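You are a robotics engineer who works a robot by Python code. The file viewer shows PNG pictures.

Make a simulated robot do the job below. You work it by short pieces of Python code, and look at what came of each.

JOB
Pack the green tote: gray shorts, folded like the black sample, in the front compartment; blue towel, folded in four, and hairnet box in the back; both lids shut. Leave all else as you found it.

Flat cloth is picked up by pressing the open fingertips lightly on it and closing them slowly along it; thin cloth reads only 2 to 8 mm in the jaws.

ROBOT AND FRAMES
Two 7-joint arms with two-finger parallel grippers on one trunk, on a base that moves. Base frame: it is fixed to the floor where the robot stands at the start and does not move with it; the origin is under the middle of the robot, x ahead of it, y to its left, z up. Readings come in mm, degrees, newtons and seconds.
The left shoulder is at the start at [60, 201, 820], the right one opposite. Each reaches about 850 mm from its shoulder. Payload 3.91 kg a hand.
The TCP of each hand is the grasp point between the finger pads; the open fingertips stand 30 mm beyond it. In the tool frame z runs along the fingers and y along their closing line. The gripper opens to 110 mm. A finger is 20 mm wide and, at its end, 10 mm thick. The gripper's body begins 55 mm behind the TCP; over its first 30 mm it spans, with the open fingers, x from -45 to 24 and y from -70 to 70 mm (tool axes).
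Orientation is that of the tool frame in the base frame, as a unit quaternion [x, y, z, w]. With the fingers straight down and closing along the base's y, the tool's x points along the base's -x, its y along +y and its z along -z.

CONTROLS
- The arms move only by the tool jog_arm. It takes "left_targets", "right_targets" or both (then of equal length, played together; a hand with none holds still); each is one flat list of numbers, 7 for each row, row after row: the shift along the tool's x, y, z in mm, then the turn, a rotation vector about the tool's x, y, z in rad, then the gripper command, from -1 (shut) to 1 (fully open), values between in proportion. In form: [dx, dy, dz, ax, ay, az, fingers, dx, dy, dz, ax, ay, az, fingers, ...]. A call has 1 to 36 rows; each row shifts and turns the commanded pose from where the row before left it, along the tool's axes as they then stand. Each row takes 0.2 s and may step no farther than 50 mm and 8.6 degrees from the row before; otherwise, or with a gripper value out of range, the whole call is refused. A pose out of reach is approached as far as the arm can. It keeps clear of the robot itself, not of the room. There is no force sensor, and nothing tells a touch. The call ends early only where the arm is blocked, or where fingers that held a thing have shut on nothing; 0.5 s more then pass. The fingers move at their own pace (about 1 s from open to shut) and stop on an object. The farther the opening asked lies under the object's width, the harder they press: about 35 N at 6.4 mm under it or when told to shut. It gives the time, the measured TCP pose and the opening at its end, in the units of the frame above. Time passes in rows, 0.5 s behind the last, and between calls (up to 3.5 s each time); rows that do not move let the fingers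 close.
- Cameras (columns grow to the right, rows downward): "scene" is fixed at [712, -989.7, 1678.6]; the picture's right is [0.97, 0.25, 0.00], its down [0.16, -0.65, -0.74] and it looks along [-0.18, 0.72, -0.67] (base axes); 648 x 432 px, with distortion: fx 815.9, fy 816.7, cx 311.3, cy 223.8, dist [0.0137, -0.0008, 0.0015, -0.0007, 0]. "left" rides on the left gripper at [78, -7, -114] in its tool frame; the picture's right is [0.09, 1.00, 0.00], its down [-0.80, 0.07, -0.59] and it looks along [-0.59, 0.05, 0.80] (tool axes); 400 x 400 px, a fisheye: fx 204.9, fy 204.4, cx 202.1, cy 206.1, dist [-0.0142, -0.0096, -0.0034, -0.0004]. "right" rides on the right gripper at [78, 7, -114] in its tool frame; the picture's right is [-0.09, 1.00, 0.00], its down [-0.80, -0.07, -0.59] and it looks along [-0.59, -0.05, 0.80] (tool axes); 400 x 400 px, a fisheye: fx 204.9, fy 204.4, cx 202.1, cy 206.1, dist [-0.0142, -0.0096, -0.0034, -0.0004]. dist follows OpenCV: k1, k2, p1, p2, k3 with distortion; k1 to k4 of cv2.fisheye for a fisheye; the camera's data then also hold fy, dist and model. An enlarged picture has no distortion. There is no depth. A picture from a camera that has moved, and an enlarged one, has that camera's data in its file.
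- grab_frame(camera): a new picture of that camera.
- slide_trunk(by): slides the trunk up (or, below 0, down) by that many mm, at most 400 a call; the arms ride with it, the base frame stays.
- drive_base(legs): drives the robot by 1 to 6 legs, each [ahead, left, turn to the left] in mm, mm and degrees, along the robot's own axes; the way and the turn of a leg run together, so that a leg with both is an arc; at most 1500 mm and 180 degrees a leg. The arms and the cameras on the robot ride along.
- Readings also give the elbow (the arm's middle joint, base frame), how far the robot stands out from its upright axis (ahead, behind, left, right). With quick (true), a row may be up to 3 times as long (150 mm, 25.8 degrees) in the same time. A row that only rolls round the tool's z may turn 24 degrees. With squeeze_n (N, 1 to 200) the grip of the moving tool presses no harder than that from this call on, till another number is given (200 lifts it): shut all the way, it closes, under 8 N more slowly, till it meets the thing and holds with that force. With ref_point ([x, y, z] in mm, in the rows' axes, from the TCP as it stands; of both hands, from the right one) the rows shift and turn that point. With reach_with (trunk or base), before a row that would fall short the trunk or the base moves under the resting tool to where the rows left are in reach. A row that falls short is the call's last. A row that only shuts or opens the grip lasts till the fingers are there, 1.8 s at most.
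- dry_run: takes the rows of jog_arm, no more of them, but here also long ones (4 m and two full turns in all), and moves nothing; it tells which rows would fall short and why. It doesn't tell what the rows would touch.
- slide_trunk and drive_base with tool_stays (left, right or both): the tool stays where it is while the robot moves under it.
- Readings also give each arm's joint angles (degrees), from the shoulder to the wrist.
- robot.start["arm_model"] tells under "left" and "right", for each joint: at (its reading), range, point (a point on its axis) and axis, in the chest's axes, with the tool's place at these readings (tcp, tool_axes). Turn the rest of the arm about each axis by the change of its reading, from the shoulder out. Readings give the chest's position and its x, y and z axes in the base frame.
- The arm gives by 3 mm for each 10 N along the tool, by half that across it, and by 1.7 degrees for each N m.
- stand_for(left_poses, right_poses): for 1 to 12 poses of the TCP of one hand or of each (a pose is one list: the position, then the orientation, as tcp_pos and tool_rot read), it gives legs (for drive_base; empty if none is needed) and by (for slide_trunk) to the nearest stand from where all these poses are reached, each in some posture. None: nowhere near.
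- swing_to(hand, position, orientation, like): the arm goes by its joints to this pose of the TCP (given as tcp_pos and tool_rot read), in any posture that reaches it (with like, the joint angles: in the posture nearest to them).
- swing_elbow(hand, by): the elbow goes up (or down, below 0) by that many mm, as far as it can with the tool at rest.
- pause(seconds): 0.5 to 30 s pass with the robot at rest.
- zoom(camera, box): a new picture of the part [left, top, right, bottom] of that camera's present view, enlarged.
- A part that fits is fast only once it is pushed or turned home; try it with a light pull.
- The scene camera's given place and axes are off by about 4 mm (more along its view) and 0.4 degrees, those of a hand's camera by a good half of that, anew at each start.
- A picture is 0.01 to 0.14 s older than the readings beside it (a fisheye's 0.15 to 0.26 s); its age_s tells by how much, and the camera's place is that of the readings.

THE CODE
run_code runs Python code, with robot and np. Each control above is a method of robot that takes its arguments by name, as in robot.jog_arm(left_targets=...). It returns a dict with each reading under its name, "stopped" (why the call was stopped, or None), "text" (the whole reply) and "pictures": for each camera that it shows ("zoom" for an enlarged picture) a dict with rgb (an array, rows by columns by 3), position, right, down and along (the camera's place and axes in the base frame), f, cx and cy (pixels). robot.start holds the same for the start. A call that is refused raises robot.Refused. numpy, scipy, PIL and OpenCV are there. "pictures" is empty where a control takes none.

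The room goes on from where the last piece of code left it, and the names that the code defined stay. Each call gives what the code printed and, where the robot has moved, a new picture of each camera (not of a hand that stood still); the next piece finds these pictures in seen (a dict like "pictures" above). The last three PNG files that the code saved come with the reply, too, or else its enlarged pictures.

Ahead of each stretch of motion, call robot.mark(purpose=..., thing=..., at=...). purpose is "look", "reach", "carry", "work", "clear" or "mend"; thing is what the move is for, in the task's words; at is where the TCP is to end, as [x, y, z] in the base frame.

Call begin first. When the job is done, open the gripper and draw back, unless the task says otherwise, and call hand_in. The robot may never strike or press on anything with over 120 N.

Request:
begin()

```text
The code runs in /workdir/runs/start0.
time_s: 0.0
left_tcp_pos: [506.8, 74.2, 996.4]
left_tool_rot: [0.0, 1.0, 0.0, -0.001]
left_gripper_width: 110.0
left_joint angles: [-31.9, 36.8, -6.1, 45.0, -14.8, 107.1, 23.4]
left_elbow: [232.0, 194.0, 1111.0]
right_tcp_pos: [304.7, -324.5, 1041.0]
right_tool_rot: [-0.001, 1.0, 0.0, -0.001]
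right_gripper_width: 110.0
right_joint angles: [8.6, -8.3, 12.8, 77.7, -19.5, 110.8, -3.0]
right_elbow: [12.0, -309.0, 1136.0]
trunk travel left (down, up): [-264.0, 326.0]
robot x, y, heading: [0.7, 0.2, -0.0]
stands out: [560.0, 290.0, 300.0, 400.0]
chest position: [1.3, -0.5, 819.5]
chest axes: [[1.0, 0.0, -0.0014], [0.0, 1.0, 0.0006], [0.0014, -0.0006, 1.0]]
at 0 s; pictures: scene, right, left
```

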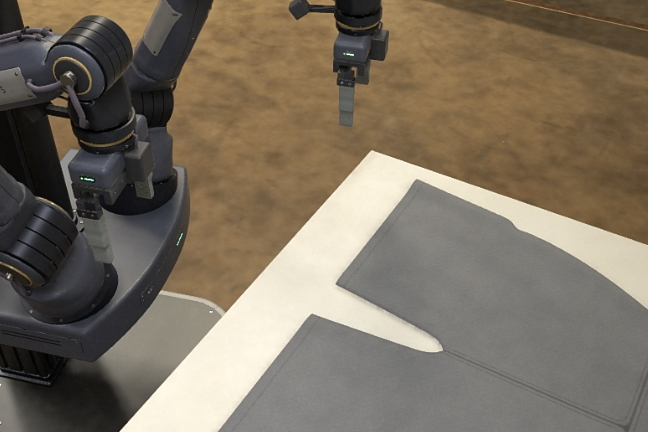

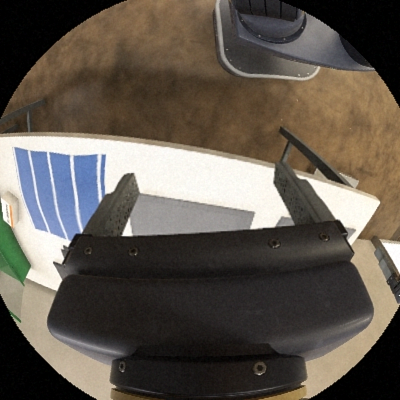

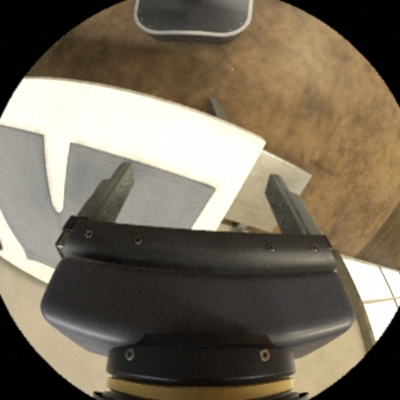

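```python
import numpy as np, cv2
from PIL import Image
print(robot.start.keys())
for k,v in robot.start.items():
    if k not in('pictures','text'): print(k,v)
for c,p in robot.start['pictures'].items():
    print(c,{k:v for k,v in p.items() if k!='rgb'})
    Image.fromarray(p['rgb']).resize((p['rgb'].shape[1]*3 if c!='scene' else 1296,p['rgb'].shape[0]*3 if c!='scene' else 864),Image.LANCZOS).save(f'{c}0.png')
print([m for m in dir(robot) if not m.startswith('_')])
```

```text
dict_keys(['stopped', 'text', 'time_s', 'left_tcp_pos', 'left_tool_rot', 'left_gripper_width', 'left_joint angles', 'left_elbow', 'right_tcp_pos', 'right_tool_rot', 'right_gripper_width', 'right_joint angles', 'right_elbow', 'trunk travel left (down, up)', 'robot x, y, heading', 'stands out', 'chest position', 'chest axes', 'pictures', 'arm_model'])
stopped None
time_s 0.0
left_tcp_pos [506.8, 74.2, 996.4]
left_tool_rot [0.0, 1.0, 0.0, -0.001]
left_gripper_width 110.0
left_joint angles [-31.9, 36.8, -6.1, 45.0, -14.8, 107.1, 23.4]
left_elbow [232.0, 194.0, 1111.0]
right_tcp_pos [304.7, -324.5, 1041.0]
right_tool_rot [-0.001, 1.0, 0.0, -0.001]
right_gripper_width 110.0
right_joint angles [8.6, -8.3, 12.8, 77.7, -19.5, 110.8, -3.0]
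right_elbow [12.0, -309.0, 1136.0]
trunk travel left (down, up) [-264.0, 326.0]
robot x, y, heading [0.7, 0.2, -0.0]
stands out [560.0, 290.0, 300.0, 400.0]
chest position [1.3, -0.5, 819.5]
chest axes [[1.0, 0.0, -0.0014], [0.0, 1.0, 0.0006], [0.0014, -0.0006, 1.0]]
arm_model {'left': {'at': [-31.95, 36.8, -6.1, 44.98, -14.84, 107.07, 23.45], 'range': [[-129.0, 129.0], [-84.0, 118.0], [-147.0, 147.0], [2.0, 152.0], [-164.0, 164.0], [-115.0, 115.0], [-172.0, 172.0]], 'point': [[59.0, 146.6, -151.0], [58.8, 201.9, 0.2], [110.2, 199.6, 87.6], [230.2, 194.3, 291.4], [317.7, 156.3, 320.9], [503.6, 75.6, 383.5], [503.7, 75.5, 313.5]], 'axis': [[-0.0013, 0.3435, 0.9392], [0.5296, 0.7969, -0.2907], [-0.507, 0.0226, -0.8617], [0.4543, 0.8565, -0.2449], [-0.8764, 0.3805, -0.2952], [0.3983, 0.9173, -0.0002], [-0.0015, 0.0009, 1.0]], 'slides': [False, False, False, False, False, False, False], 'tcp': [503.9, 75.4, 178.5], 'tool_axes': [[-1.0, 0.0004, -0.0015], [0.0004, 1.0, -0.0009], [0.0015, -0.0009, -1.0]]}, 'right': {'at': [8.57, -8.29, 12.78, 77.68, -19.5, 110.77, -2.97], 'range': [[-129.0, 129.0], [-84.0, 118.0], [-147.0, 147.0], [2.0, 152.0], [-164.0, 164.0], [-115.0, 115.0], [-172.0, 172.0]], 'point': [[59.0, -145.8, -150.8], [58.8, -200.9, 0.4], [44.2, -233.2, 95.4], [10.2, -308.6, 317.1], [103.4, -313.2, 352.6], [301.5, -323.0, 428.0], [301.5, -323.0, 358.0]], 'axis': [[0.0013, 0.3423, -0.9396], [0.1486, 0.9291, 0.3387], [-0.1439, -0.3185, 0.9369], [-0.0716, 0.9476, 0.3112], [0.9336, -0.0462, 0.3555], [0.0498, 0.9988, -0.0009], [0.0009, -0.0009, -1.0]], 'slides': [False, False, False, False, False, False, False], 'tcp': [301.6, -323.2, 223.0], 'tool_axes': [[-1.0, -0.002, -0.0009], [-0.002, 1.0, -0.0009], [0.0009, -0.0009, -1.0]]}}
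scene {'position': array([ 712. , -989.7, 1678.6]), 'right': array([0.969, 0.247, 0.   ]), 'down': array([ 0.1649, -0.6468, -0.7446]), 'along': array([-0.1839,  0.7215, -0.6675]), 'f': 815.9, 'cx': 311.3, 'cy': 223.8, 'fy': 816.7, 'dist': array([ 0.0137, -0.0008,  0.0015, -0.0007,  0.    ]), 'model': 'radial', 'age_s': 0.117}
right {'position': array([ 227.5, -317.6, 1154.3]), 'right': array([0.0855, 0.9963, 0.0011]), 'down': array([ 0.8016, -0.0695,  0.5938]), 'along': array([ 0.5917, -0.05  , -0.8046]), 'f': 204.9, 'cx': 202.1, 'cy': 206.1, 'fy': 204.4, 'dist': array([-0.0142, -0.0096, -0.0034, -0.0004]), 'model': 'fisheye', 'age_s': 0.242}
left {'position': array([ 428.9,   66.9, 1110.9]), 'right': array([-0.0879,  0.9962,  0.0014]), 'down': array([0.8012, 0.0699, 0.5943]), 'along': array([ 0.592 ,  0.0533, -0.8042]), 'f': 204.9, 'cx': 202.1, 'cy': 206.1, 'fy': 204.4, 'dist': array([-0.0142, -0.0096, -0.0034, -0.0004]), 'model': 'fisheye', 'age_s': 0.198}
['Refused', 'start']
at 0 s; pictures: scene0.png, right0.png, left0.png
```

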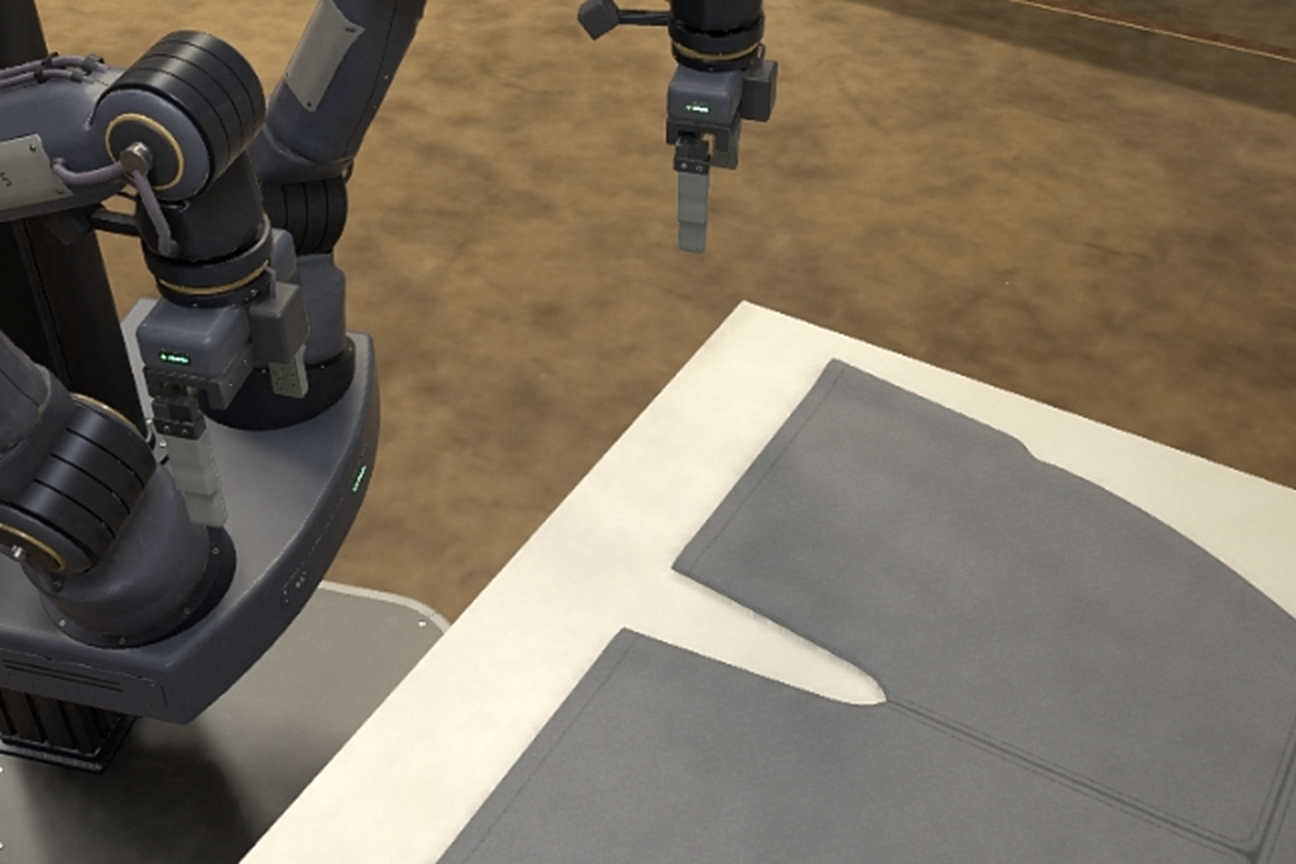

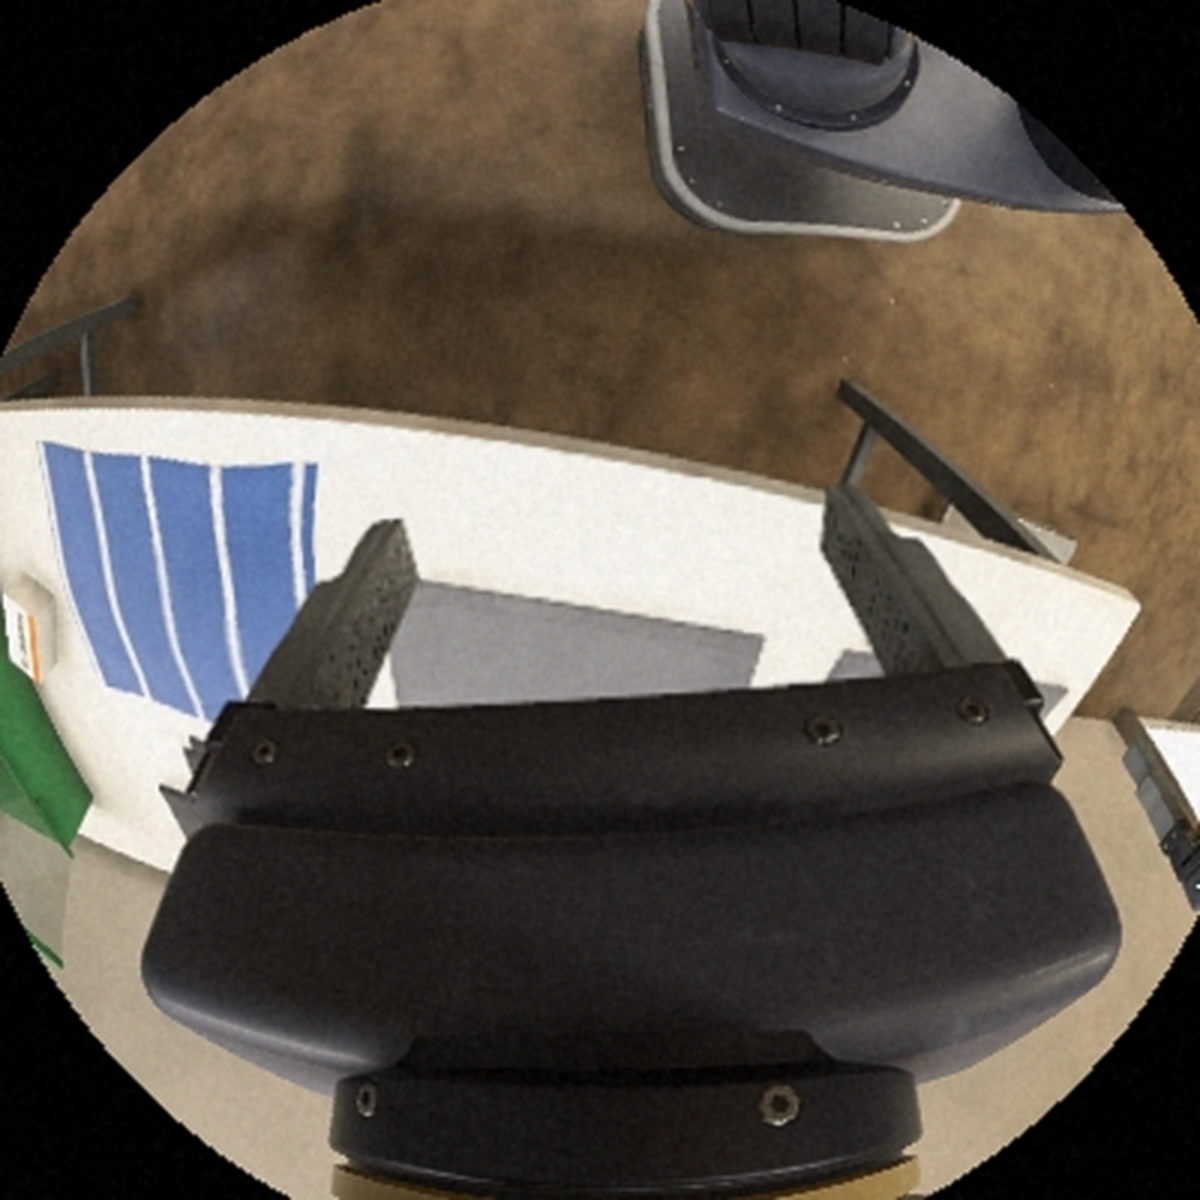

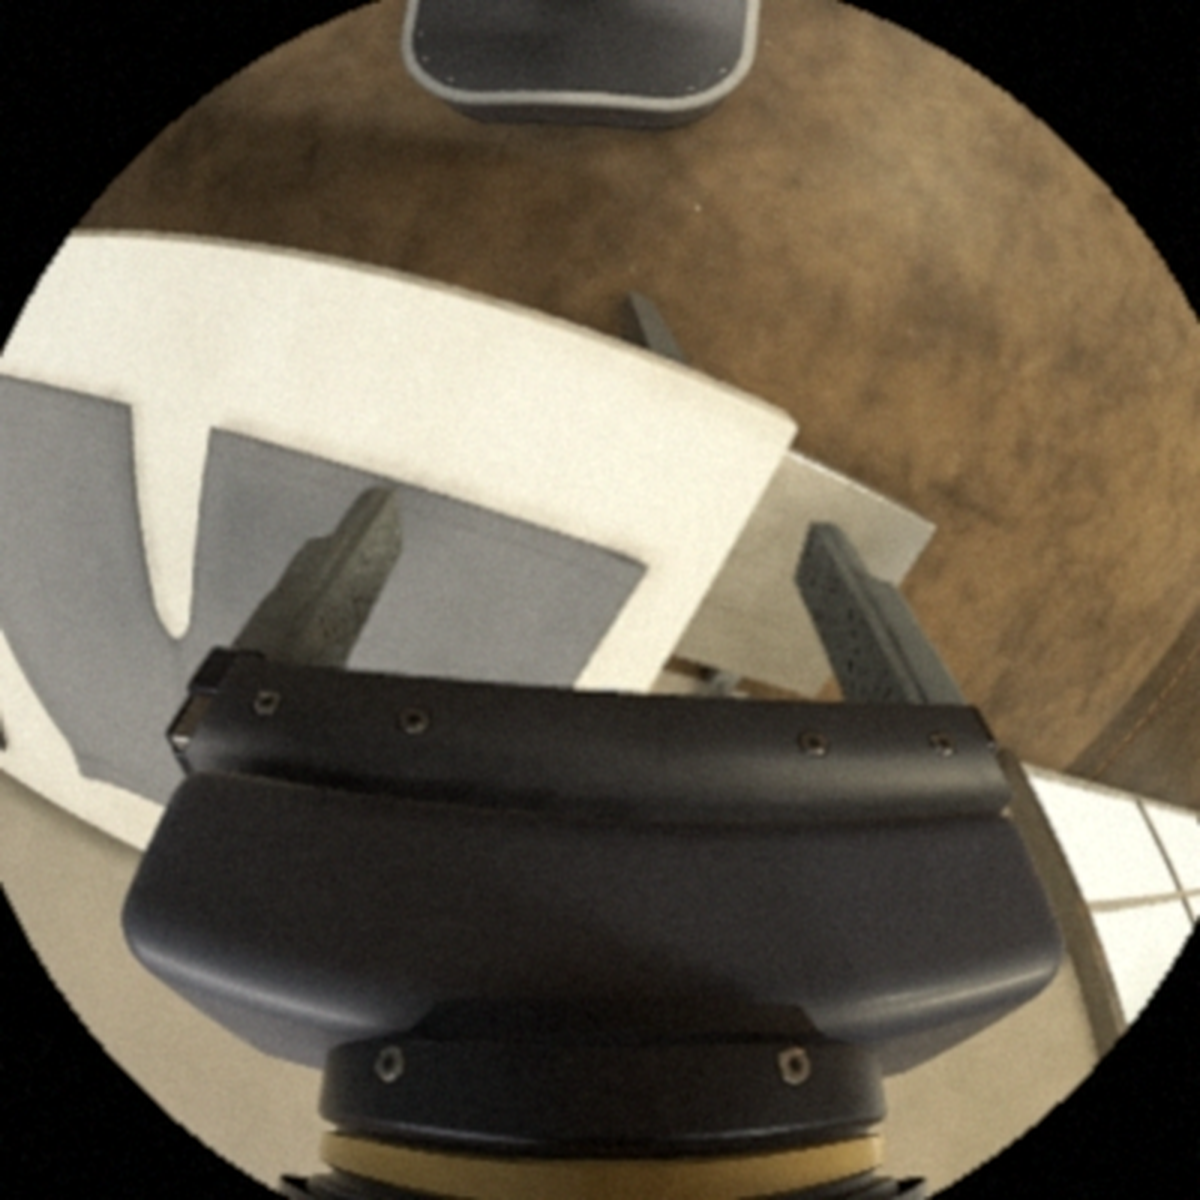

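```python
from scipy.spatial.transform import Rotation as Rot
def Kof(p): return np.array([[p['f'],0,p['cx']],[0,p.get('fy',p['f']),p['cy']],[0,0,1.]])
def Rof(p): return np.array([p['right'],p['down'],p['along']],float)
def ray(p,uv):
    uv=np.array(uv,float).reshape(-1,1,2)
    m=p.get('model')
    if m=='fisheye':
        x=(uv[:,0,0]-p['cx'])/p['f']; y=(uv[:,0,1]-p['cy'])/p['fy']
        rd=np.hypot(x,y); th=rd.copy(); k=p['dist']
        for _ in range(30):
            th=rd/(1+k[0]*th**2+k[1]*th**4+k[2]*th**6+k[3]*th**8)
        s=np.sin(th)/np.maximum(rd,1e-9)
        d=np.stack([x*s,y*s,np.cos(th)],1)
    else:
        dist=np.array(p['dist'],float) if p.get('dist') is not None else np.zeros(5)
        n=cv2.undistortPoints(uv,Kof(p),dist).reshape(-1,2)
        d=np.c_[n,np.ones(len(n))]
    d=d@Rof(p); return d/np.linalg.norm(d,axis=1,keepdims=True)
def proj(p,P):
    P=np.array(P,float).reshape(-1,3)
    c=(P-p['position'])@Rof(p).T
    if p.get('model')=='fisheye':
        r=np.hypot(c[:,0],c[:,1]); th=np.arctan2(r,c[:,2]); k=p['dist']
        td=th*(1+k[0]*th**2+k[1]*th**4+k[2]*th**6+k[3]*th**8)
        s=td/np.maximum(r,1e-9)
        uv=np.c_[p['f']*c[:,0]*s+p['cx'],p['fy']*c[:,1]*s+p['cy']]
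        uv[th>1.3]=-1e4
        return uv
    x=c[:,0]/c[:,2];y=c[:,1]/c[:,2]
    k=np.array(p['dist'],float) if p.get('dist') is not None else np.zeros(5)
    r2=x*x+y*y; rad=1+k[0]*r2+k[1]*r2**2+k[4]*r2**3
    xd=x*rad+2*k[2]*x*y+k[3]*(r2+2*x*x); yd=y*rad+k[2]*(r2+2*y*y)+2*k[3]*x*y
    uv=np.c_[p['f']*xd+p['cx'],p.get('fy',p['f'])*yd+p['cy']]
    uv[c[:,2]<=0]=-1e4
    return uv
def onz(p,uv,z):
    d=ray(p,uv); t=(z-p['position'][2])/d[:,2]
    return p['position']+d*t[:,None]
def tri(obs):
    A=np.zeros((3,3));b=np.zeros(3);L=[]
    for p,uv in obs:
        d=ray(p,uv)[0]; M=np.eye(3)-np.outer(d,d); A+=M; b+=M@p['position'];L.append((M,p['position']))
    X=np.linalg.solve(A,b)
    return X.round(1),[round(float(np.linalg.norm(M@(X-o))),1) for M,o in L]
def topdown(p,z,xr,yr,s=1.0,grid=100,name=None):
    # picture: up=+x, left=+y
    xs=np.arange(xr[1],xr[0],-1/s); ys=np.arange(yr[1],yr[0],-1/s)
    X,Y=np.meshgrid(xs,ys,indexing='ij')
    uv=proj(p,np.c_[X.ravel(),Y.ravel(),np.full(X.size,z)]).astype(np.float32)
    im=cv2.remap(np.ascontiguousarray(p['rgb']),uv[:,0].reshape(X.shape),uv[:,1].reshape(X.shape),cv2.INTER_CUBIC)
    if grid:
        ov=im.copy()
        for x in range(int(np.ceil(xr[0]/grid))*grid,int(xr[1])+1,grid):
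            r=int((xr[1]-x)*s); cv2.line(ov,(0,r),(im.shape[1],r),(255,0,0),1)
        for y in range(int(np.ceil(yr[0]/grid))*grid,int(yr[1])+1,grid):
            c=int((yr[1]-y)*s); cv2.line(ov,(c,0),(c,im.shape[0]),(255,0,0),1)
        im=cv2.addWeighted(ov,0.35,im,0.65,0)
        for x in range(int(np.ceil(xr[0]/grid))*grid,int(xr[1])+1,grid):
            r=int((xr[1]-x)*s); cv2.putText(im,str(x),(2,r-2),0,0.4,(255,255,0),1)
        for y in range(int(np.ceil(yr[0]/grid))*grid,int(yr[1])+1,grid):
            c=int((yr[1]-y)*s); cv2.putText(im,str(y),(c+2,12),0,0.4,(255,255,0),1)
    if name: Image.fromarray(im).save(name)
    return im
P0=robot.start['pictures']
S,L,R=P0['scene'],P0['left'],P0['right']
print('table corner',tri([(S,(372,150.5)),(L,(797/3,428/3)),(R,(1140/3,603/3))]))
print('hem corner L outer',tri([(S,(417.5,179.5)),(L,(648/3,567/3))]))
print('hem L inner',tri([(S,(336,284)),(L,(212/3,427/3)),(R,(843/3,650/3))]))
print('hem R inner',tri([(S,(312.5,314)),(L,(131/3,404/3)),(R,(765/3,634/3))]))
print('crotch',tri([(S,(443,350)),(L,(178/3,638/3))]))
```

```text
table corner (array([521.8, 185.5, 794.9]), [3.9, 4.3, 6.6])
hem corner L outer (array([617.7, 109.4, 803.2]), [1.8, 1.8])
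hem L inner (array([ 536.1, -159.1,  800.1]), [2.8, 2.5, 3.0])
hem R inner (array([ 515.5, -225.5,  799.9]), [4.0, 3.7, 3.8])
crotch (array([ 708.4, -247.4,  799.5]), [1.4, 1.4])
at 0 s; pictures: none, as the robot has not moved
```

```python
ZT=797
a=topdown(S,ZT,(200,1400),(-1500,400),0.6)
b=topdown(R,ZT,(200,1400),(-1500,400),0.6)
c=topdown(L,ZT,(200,1400),(-1500,400),0.6)
Image.fromarray(a).save('a.png');Image.fromarray(b).save('b.png');Image.fromarray(c).save('c.png')
```

```text
at 0 s; pictures: a.png, b.png, c.png
```

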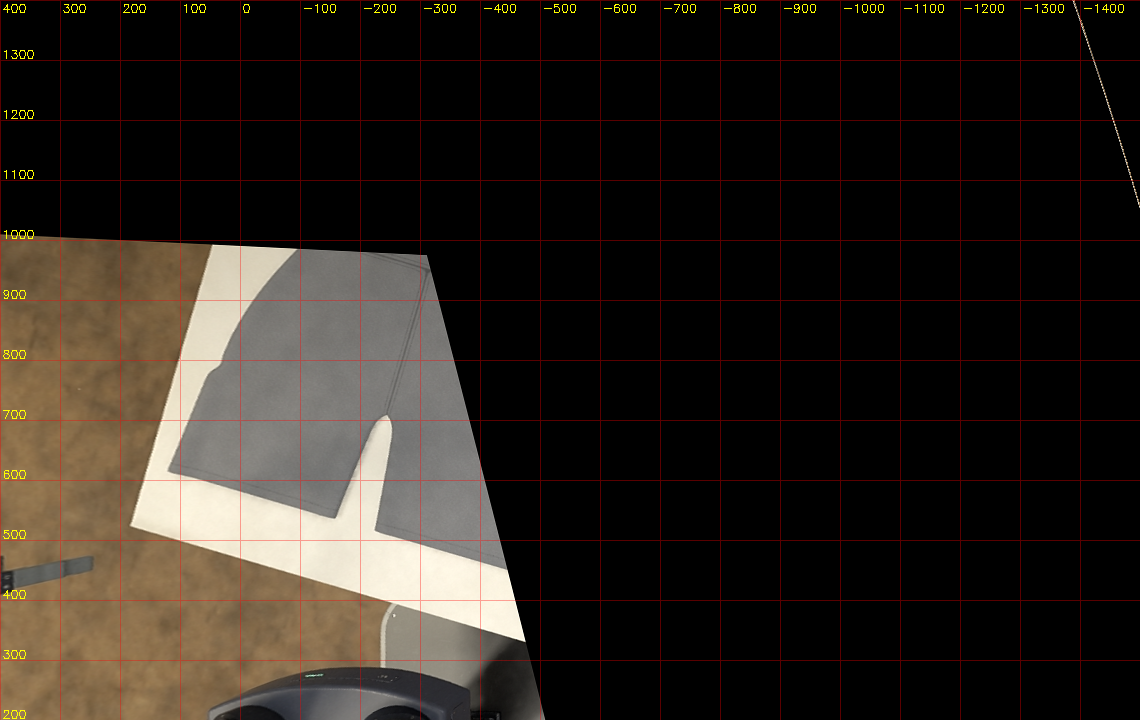

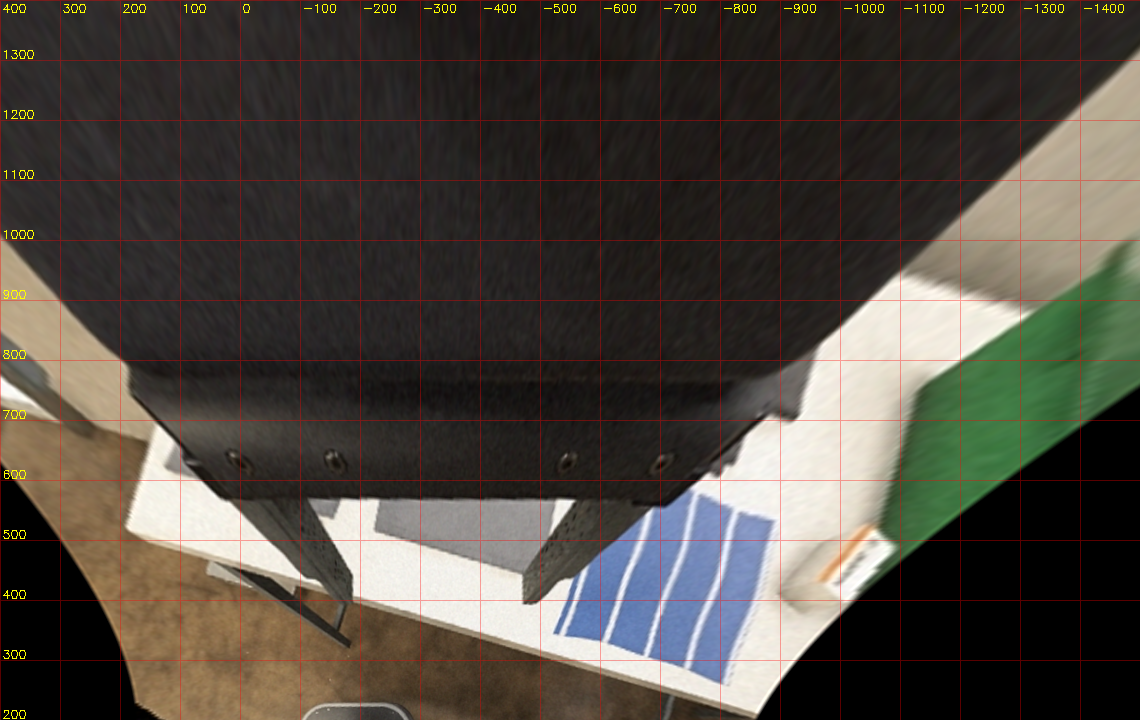

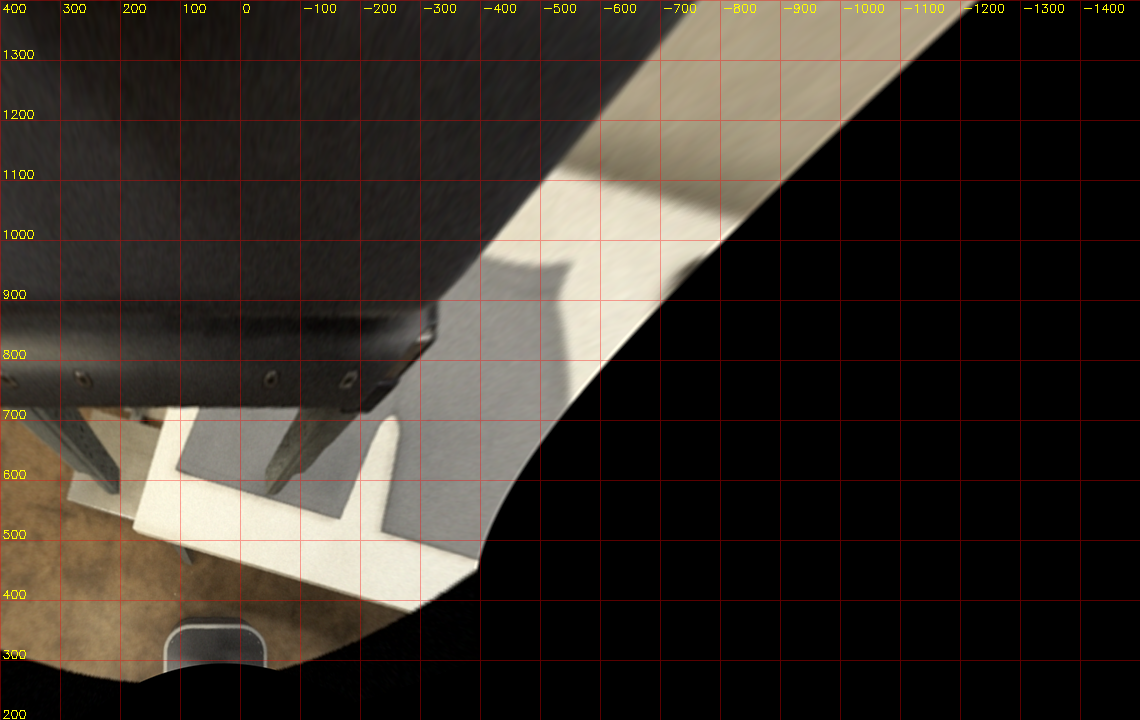

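```python
z1=robot.zoom(camera='right',box=[0,170,110,330])
p=z1['pictures']['zoom']; print({k:v for k,v in p.items() if k!='rgb'},p['rgb'].shape)
z2=robot.zoom(camera='left',box=[0,200,80,300])
z3=robot.zoom(camera='right',box=[0,90,130,220])
```

```text
{'position': array([ 227.5, -317.6, 1154.3]), 'right': array([0.0855, 0.9963, 0.0011]), 'down': array([ 0.8016, -0.0695,  0.5938]), 'along': array([ 0.5917, -0.05  , -0.8046]), 'f': 163.9, 'cx': 351.3, 'cy': 48.3, 'age_s': 0.242} (400, 400, 3)
at 0 s; pictures: 002_zoom.png, 003_zoom.png, 004_zoom.png
```

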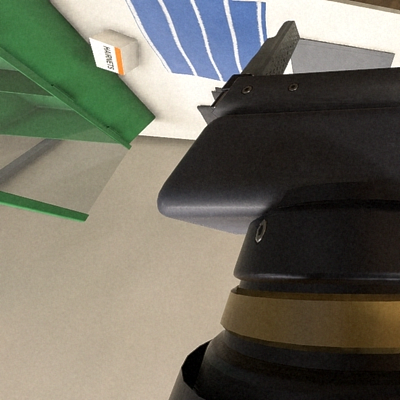

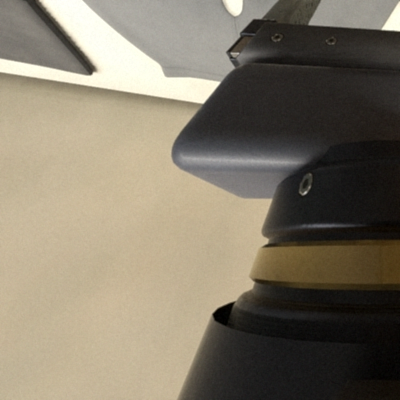

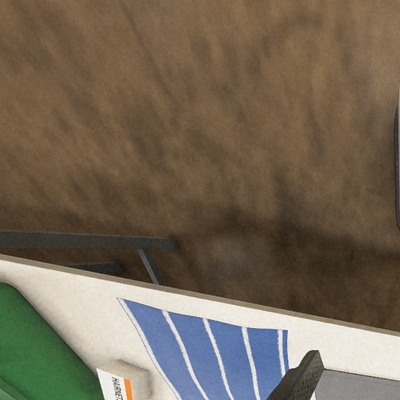

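```python
def Z(cam,box):
    p=robot.zoom(camera=cam,box=[float(v) for v in box])['pictures']['zoom']; return p
zs=[]
for cam,box in [('left',[0,200,40,260]),('left',[0,170,30,240]),('right',[0,190,40,260]),('right',[0,230,50,320])]:
    try:
        p=Z(cam,box); zs.append(p); print(p['f'],p['cx'],p['cy'])
    except Exception as e: print(e)
im=np.hstack([np.rot90(p['rgb'],2) for p in zs]); Image.fromarray(im).save('a.png')
Image.fromarray(topdown(zs[0],ZT,(0,1400),(-1700,200),0.6)).save('b.png')
Image.fromarray(topdown(zs[2],ZT,(0,1400),(-1700,200),0.6)).save('c.png')
```

```text
595.1 1015.8 78.6
697.6 1177.0 206.4
597.4 1019.7 102.1
200.3 429.4 -29.8
at 0 s; pictures: a.png, b.png, c.png
```

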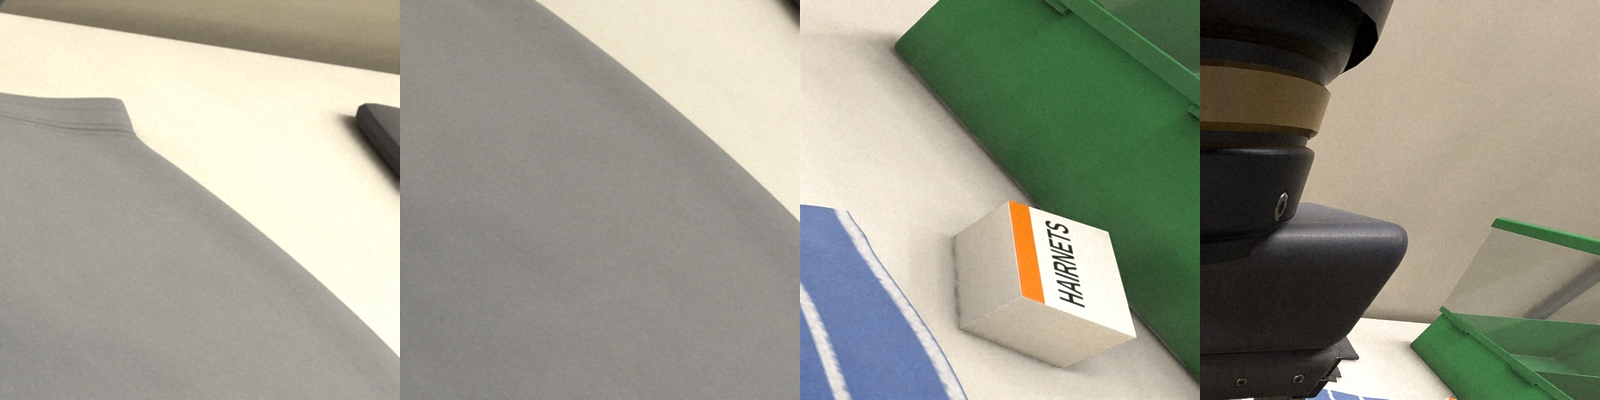

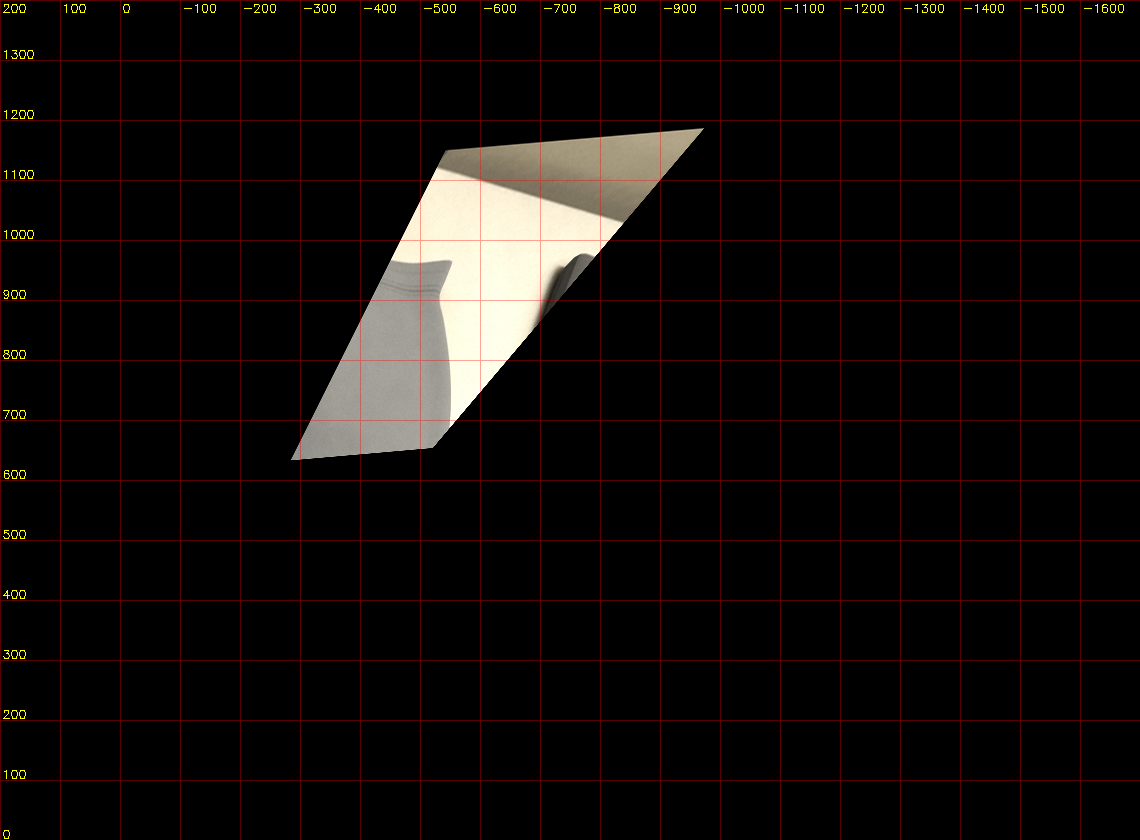

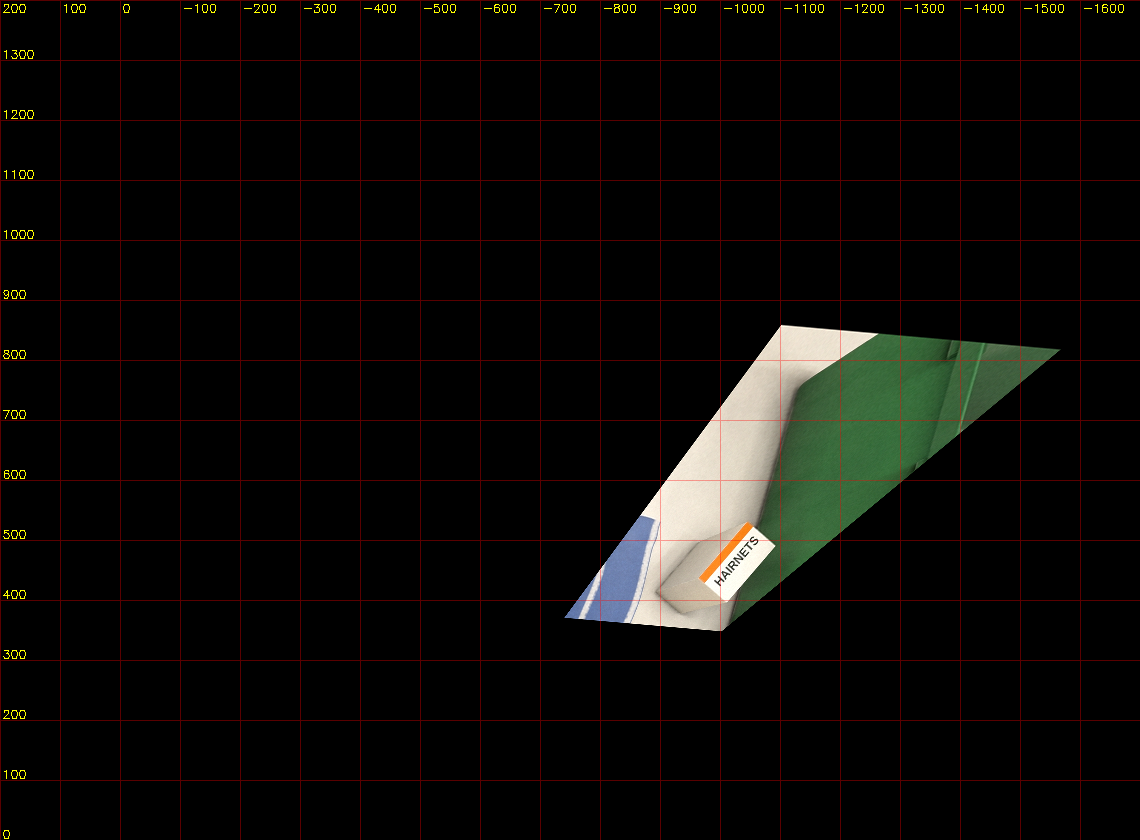

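```python
za=Z('scene',[0,170,260,432]); zb=Z('right',[200,0,330,100]); zc=Z('left',[120,0,270,70])
Image.fromarray(za['rgb']).save('a.png'); Image.fromarray(np.hstack([zb['rgb'],zc['rgb']])).resize((1600,800)).save('b.png')
zd=Z('right',[260,110,380,210]); ze=Z('left',[190,80,330,240]); zf=Z('right',[0,80,70,150])
Image.fromarray(np.hstack([zd['rgb'],ze['rgb'],zf['rgb']])).resize((1800,600)).save('c.png')
print(za['rgb'].shape)
```

```text
(436, 648, 3)
at 0 s; pictures: a.png, b.png, c.png
```

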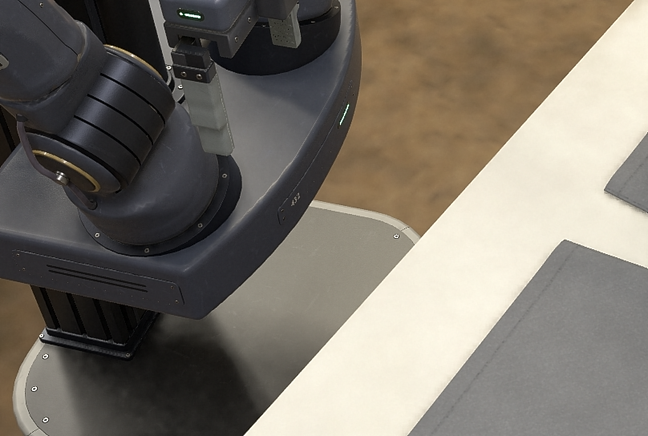

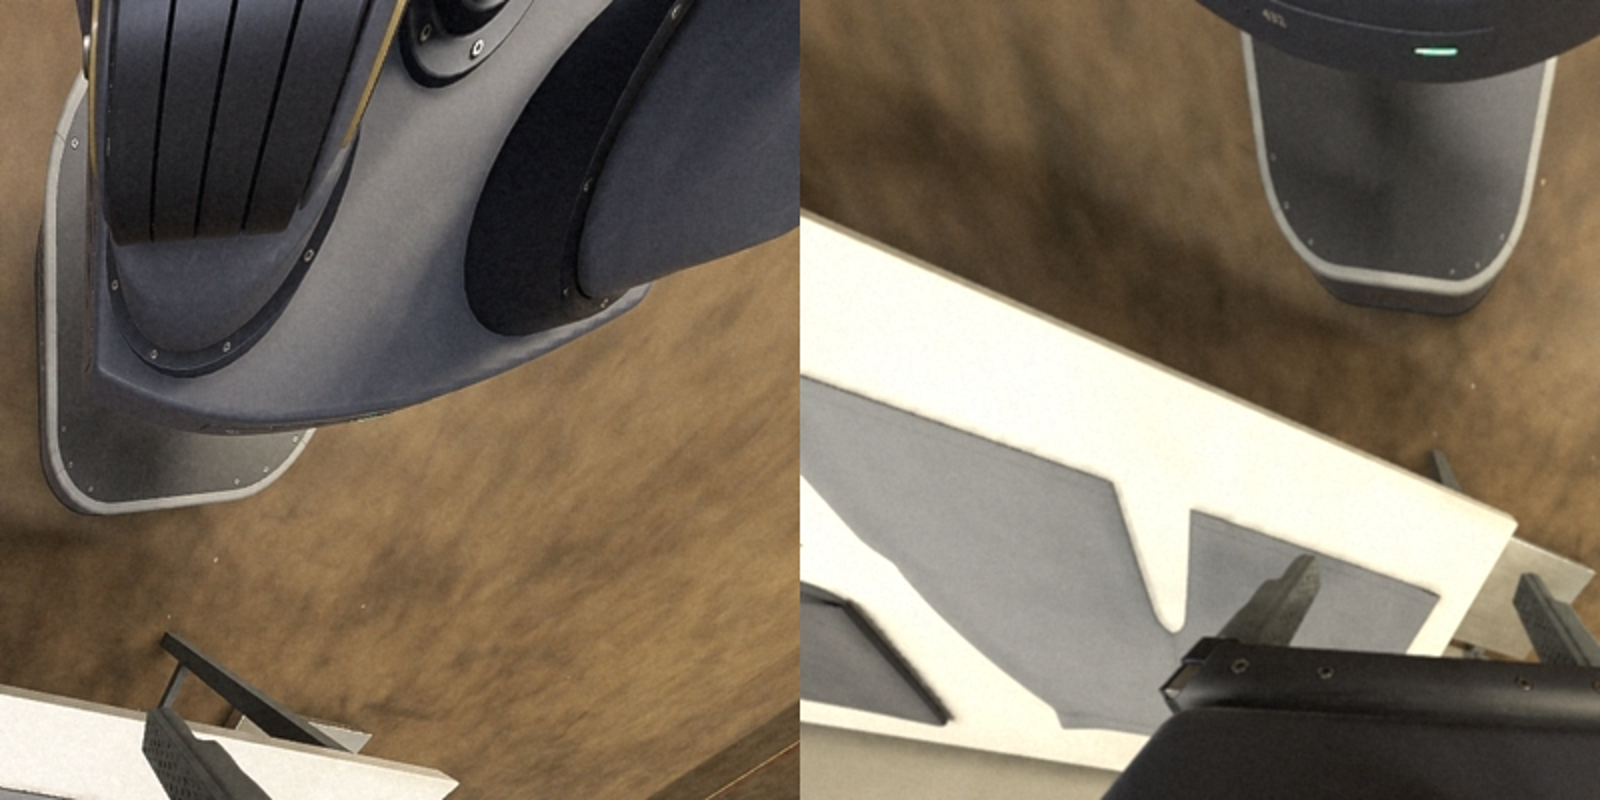

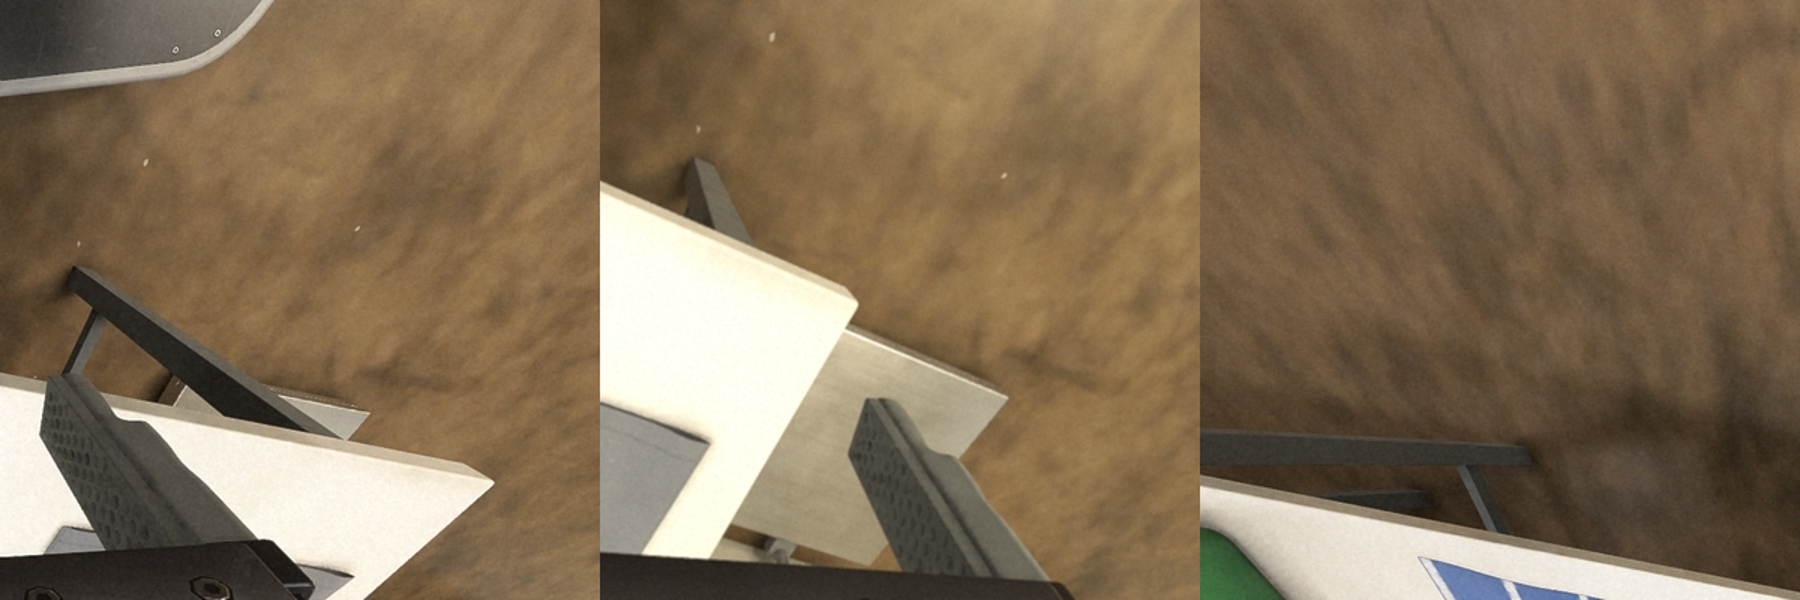

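```python
TH=np.radians(-16.3)
def toT(P):
    P=np.array(P,float); c,s=np.cos(TH),np.sin(TH); Q=P.copy(); Q[...,0]=c*P[...,0]+s*P[...,1]; Q[...,1]=-s*P[...,0]+c*P[...,1]; return Q
def toB(P):
    P=np.array(P,float); c,s=np.cos(TH),np.sin(TH); Q=P.copy(); Q[...,0]=c*P[...,0]-s*P[...,1]; Q[...,1]=s*P[...,0]+c*P[...,1]; return Q
print('base screw FL front',tri([(zb,(237/2,481/2)),(zc,((1452-800)/2,271/2))]))
print('base screw FR front',tri([(zb,(91/2,488/2)),(zc,((1311-800)/2,241/2))]))
print('led',tri([(za,(344,115)),(zb,(373/2,419/2)),(zc,((1437-800)/2,51/2))]))
print('432',tri([(za,(296,200)),(zb,(234/2,430/2)),(zc,((1274-800)/2,16/2))]))
print('leg foot L',onz(zd,[(75/1.5,268/1.5)],0),onz(ze,[(95/1.5,158/1.5)],0), toT(onz(zd,[(75/1.5,268/1.5)],0)))
print('leg foot R',toT(onz(zf,[(330/1.5,447/1.5),(330/1.5,465/1.5),(220/1.5,495/1.5)],0)))
# chest bottom right-front corner & column, assuming y
def ony(p,uv,y):
    d=ray(p,uv); t=(y-p['position'][1])/d[:,1]; return (p['position']+d*t[:,None]).round()
for y in(-230,-260): print(y,ony(za,[(193,321),(190,285)],y))
for z in (250,300): print(z,onz(za,[(128,358),(160,318),(42,342),(397,236),(35,389)],z).round())
ims=[]
for cam,box in [('left',[0,130,60,220]),('left',[0,200,20,330]),('right',[0,130,20,260]),('right',[0,100,10,200])]:
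    p=Z(cam,box); ims.append(p); print(p['f'],p['cx'],p['cy'])
Image.fromarray(np.hstack([np.rot90(p['rgb'],2) for p in ims])).save('a.png')
```

```text
base screw FL front (array([209.9, 112.3, 259.1]), [4.2, 4.2])
base screw FR front (array([ 196.3, -155.6,  255.4]), [3.6, 3.6])
led (array([179.9,  62.8, 613.9]), [5.7, 7.2, 2.7])
432 (array([176.5, -75.5, 611.2]), [5.8, 6.5, 3.1])
leg foot L [[535.34262624 130.07222939   0.        ]] [[536.66410808 119.83000626   0.        ]] [[477.31774114 275.09686716   0.        ]]
leg foot R [[  471.21708878 -1264.65032389     0.        ]
 [  515.13756429 -1283.17831674     0.        ]
 [  656.98134729 -1630.78163731     0.        ]]
-230 [[ 127. -230.  571.]
 [ 135. -230.  630.]]
-260 [[ 150. -260.  614.]
 [ 158. -260.  671.]]
250 [[ -97.  -86.  250.]
 [ -87.  -16.  250.]
 [-218.  -90.  250.]
 [ 168.  199.  250.]
 [-188. -159.  250.]]
300 [[ -69. -118.  300.]
 [ -59.  -50.  300.]
 [-186. -122.  300.]
 [ 187.  157.  300.]
 [-157. -188.  300.]]
411.2 746.9 317.8
182.4 390.8 8.8
350.2 742.2 240.0
190.6 408.5 408.5
at 0 s; pictures: a.png
```

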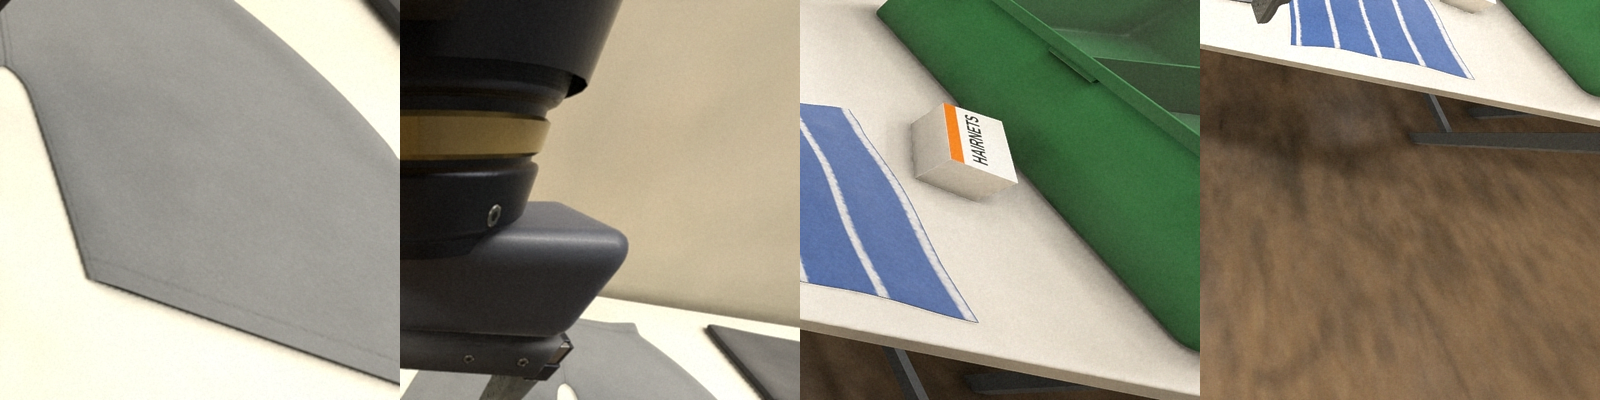

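```python
robot.mark(purpose='reach',thing='gray shorts',at=[507,74,1296])
r=robot.slide_trunk(by=300)
print(r['text'])
```

```text
time_s: 4.1
left_tcp_pos: [507.4, 73.9, 1295.9]
left_tool_rot: [0.0, 1.0, 0.001, -0.002]
left_gripper_width: 110.0
left_joint angles: [-32.0, 36.9, -6.2, 44.9, -14.8, 107.1, 23.4]
left_elbow: [232.0, 193.0, 1410.0]
right_tcp_pos: [304.9, -325.0, 1340.5]
right_tool_rot: [-0.001, 1.0, 0.001, -0.002]
right_gripper_width: 110.0
right_joint angles: [8.4, -8.3, 12.5, 77.7, -19.5, 110.8, -3.0]
right_elbow: [12.0, -309.0, 1436.0]
trunk travel left (down, up): [-564.0, 26.0]
robot x, y, heading: [0.7, 0.2, -0.0]
stands out: [560.0, 290.0, 300.0, 400.0]
chest position: [1.7, -0.7, 1119.3]
chest axes: [[1.0, 0.0, -0.0015], [0.0, 1.0, 0.0007], [0.0015, -0.0007, 1.0]]
at 4 s; pictures: scene, right, left
```

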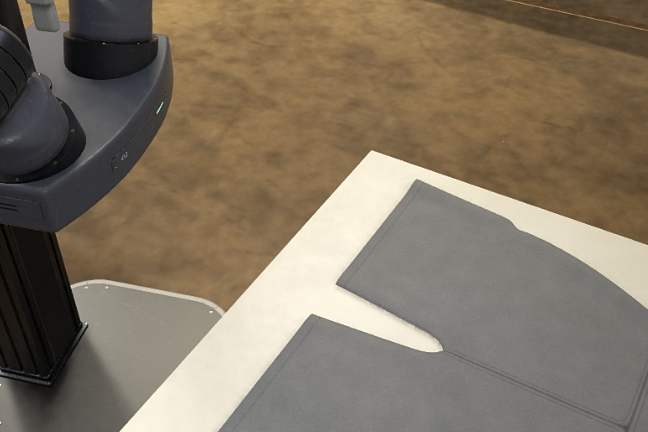

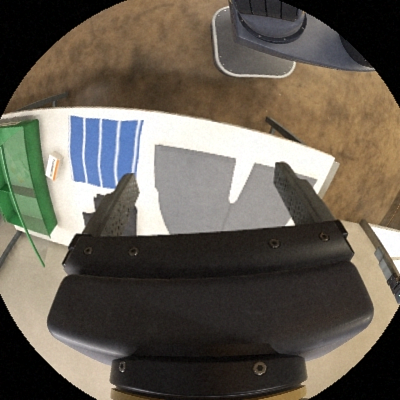

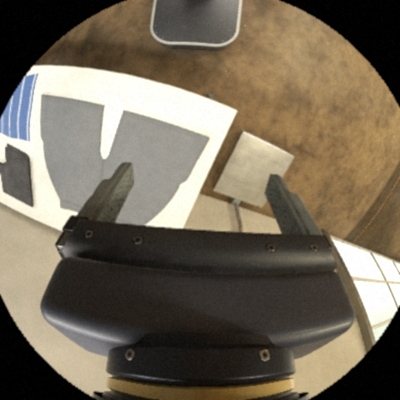

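```python
def topT(p,z,ar,br,s=1.0,grid=100,name=None,gamma=1.0):
    xs=np.arange(ar[1],ar[0],-1/s); ys=np.arange(br[1],br[0],-1/s)
    X,Y=np.meshgrid(xs,ys,indexing='ij')
    uv=proj(p,toB(np.c_[X.ravel(),Y.ravel(),np.full(X.size,z)])).astype(np.float32)
    im=cv2.remap(np.ascontiguousarray(p['rgb']),uv[:,0].reshape(X.shape),uv[:,1].reshape(X.shape),cv2.INTER_CUBIC)
    if gamma!=1: im=(255*(im/255.)**gamma).astype(np.uint8)
    if grid:
        ov=im.copy()
        As=range(int(np.ceil(ar[0]/grid))*grid,int(ar[1])+1,grid); Bs=range(int(np.ceil(br[0]/grid))*grid,int(br[1])+1,grid)
        for x in As: r=int(round((ar[1]-x)*s)); cv2.line(ov,(0,r),(im.shape[1],r),(255,0,0),1)
        for y in Bs: c=int(round((br[1]-y)*s)); cv2.line(ov,(c,0),(c,im.shape[0]),(255,0,0),1)
        im=cv2.addWeighted(ov,0.3,im,0.7,0)
        for x in As: cv2.putText(im,str(x),(2,int((ar[1]-x)*s)-2),0,0.4,(255,0,255),1)
        for y in Bs: cv2.putText(im,str(y),(int((br[1]-y)*s)+2,12),0,0.4,(255,0,255),1)
    if name: Image.fromarray(im).save(name)
    return im
def ZP(cam,PT,half=20):
    # zoom around table-frame point
    p=robot.grab_frame(camera=cam)['pictures'][cam]
    u,v=proj(p,toB(PT))[0]; H,W=p['rgb'].shape[:2]
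    return Z(cam,[max(0,u-half),max(0,v-half),min(W,u+half),min(H,v+half)])
H1=dict(seen)
zs1=Z('left',[0,140,40,210]); zs2=Z('right',[70,180,120,240])
a=topT(seen['left'],ZT,(400,1300),(-1000,400),0.8); b=topT(seen['right'],ZT,(400,1300),(-1700,400),0.6)
Image.fromarray(a).save('a.png'); Image.fromarray(b).save('b.png')
g=lambda im,ga=0.6:(255*(im/255.)**ga).astype(np.uint8)
Image.fromarray(np.hstack([g(np.rot90(zs1['rgb'],2)),g(np.rot90(zs2['rgb'],2))])).resize((1600,800),Image.LANCZOS).save('c.png')
```

```text
at 4 s; pictures: a.png, b.png, c.png
```

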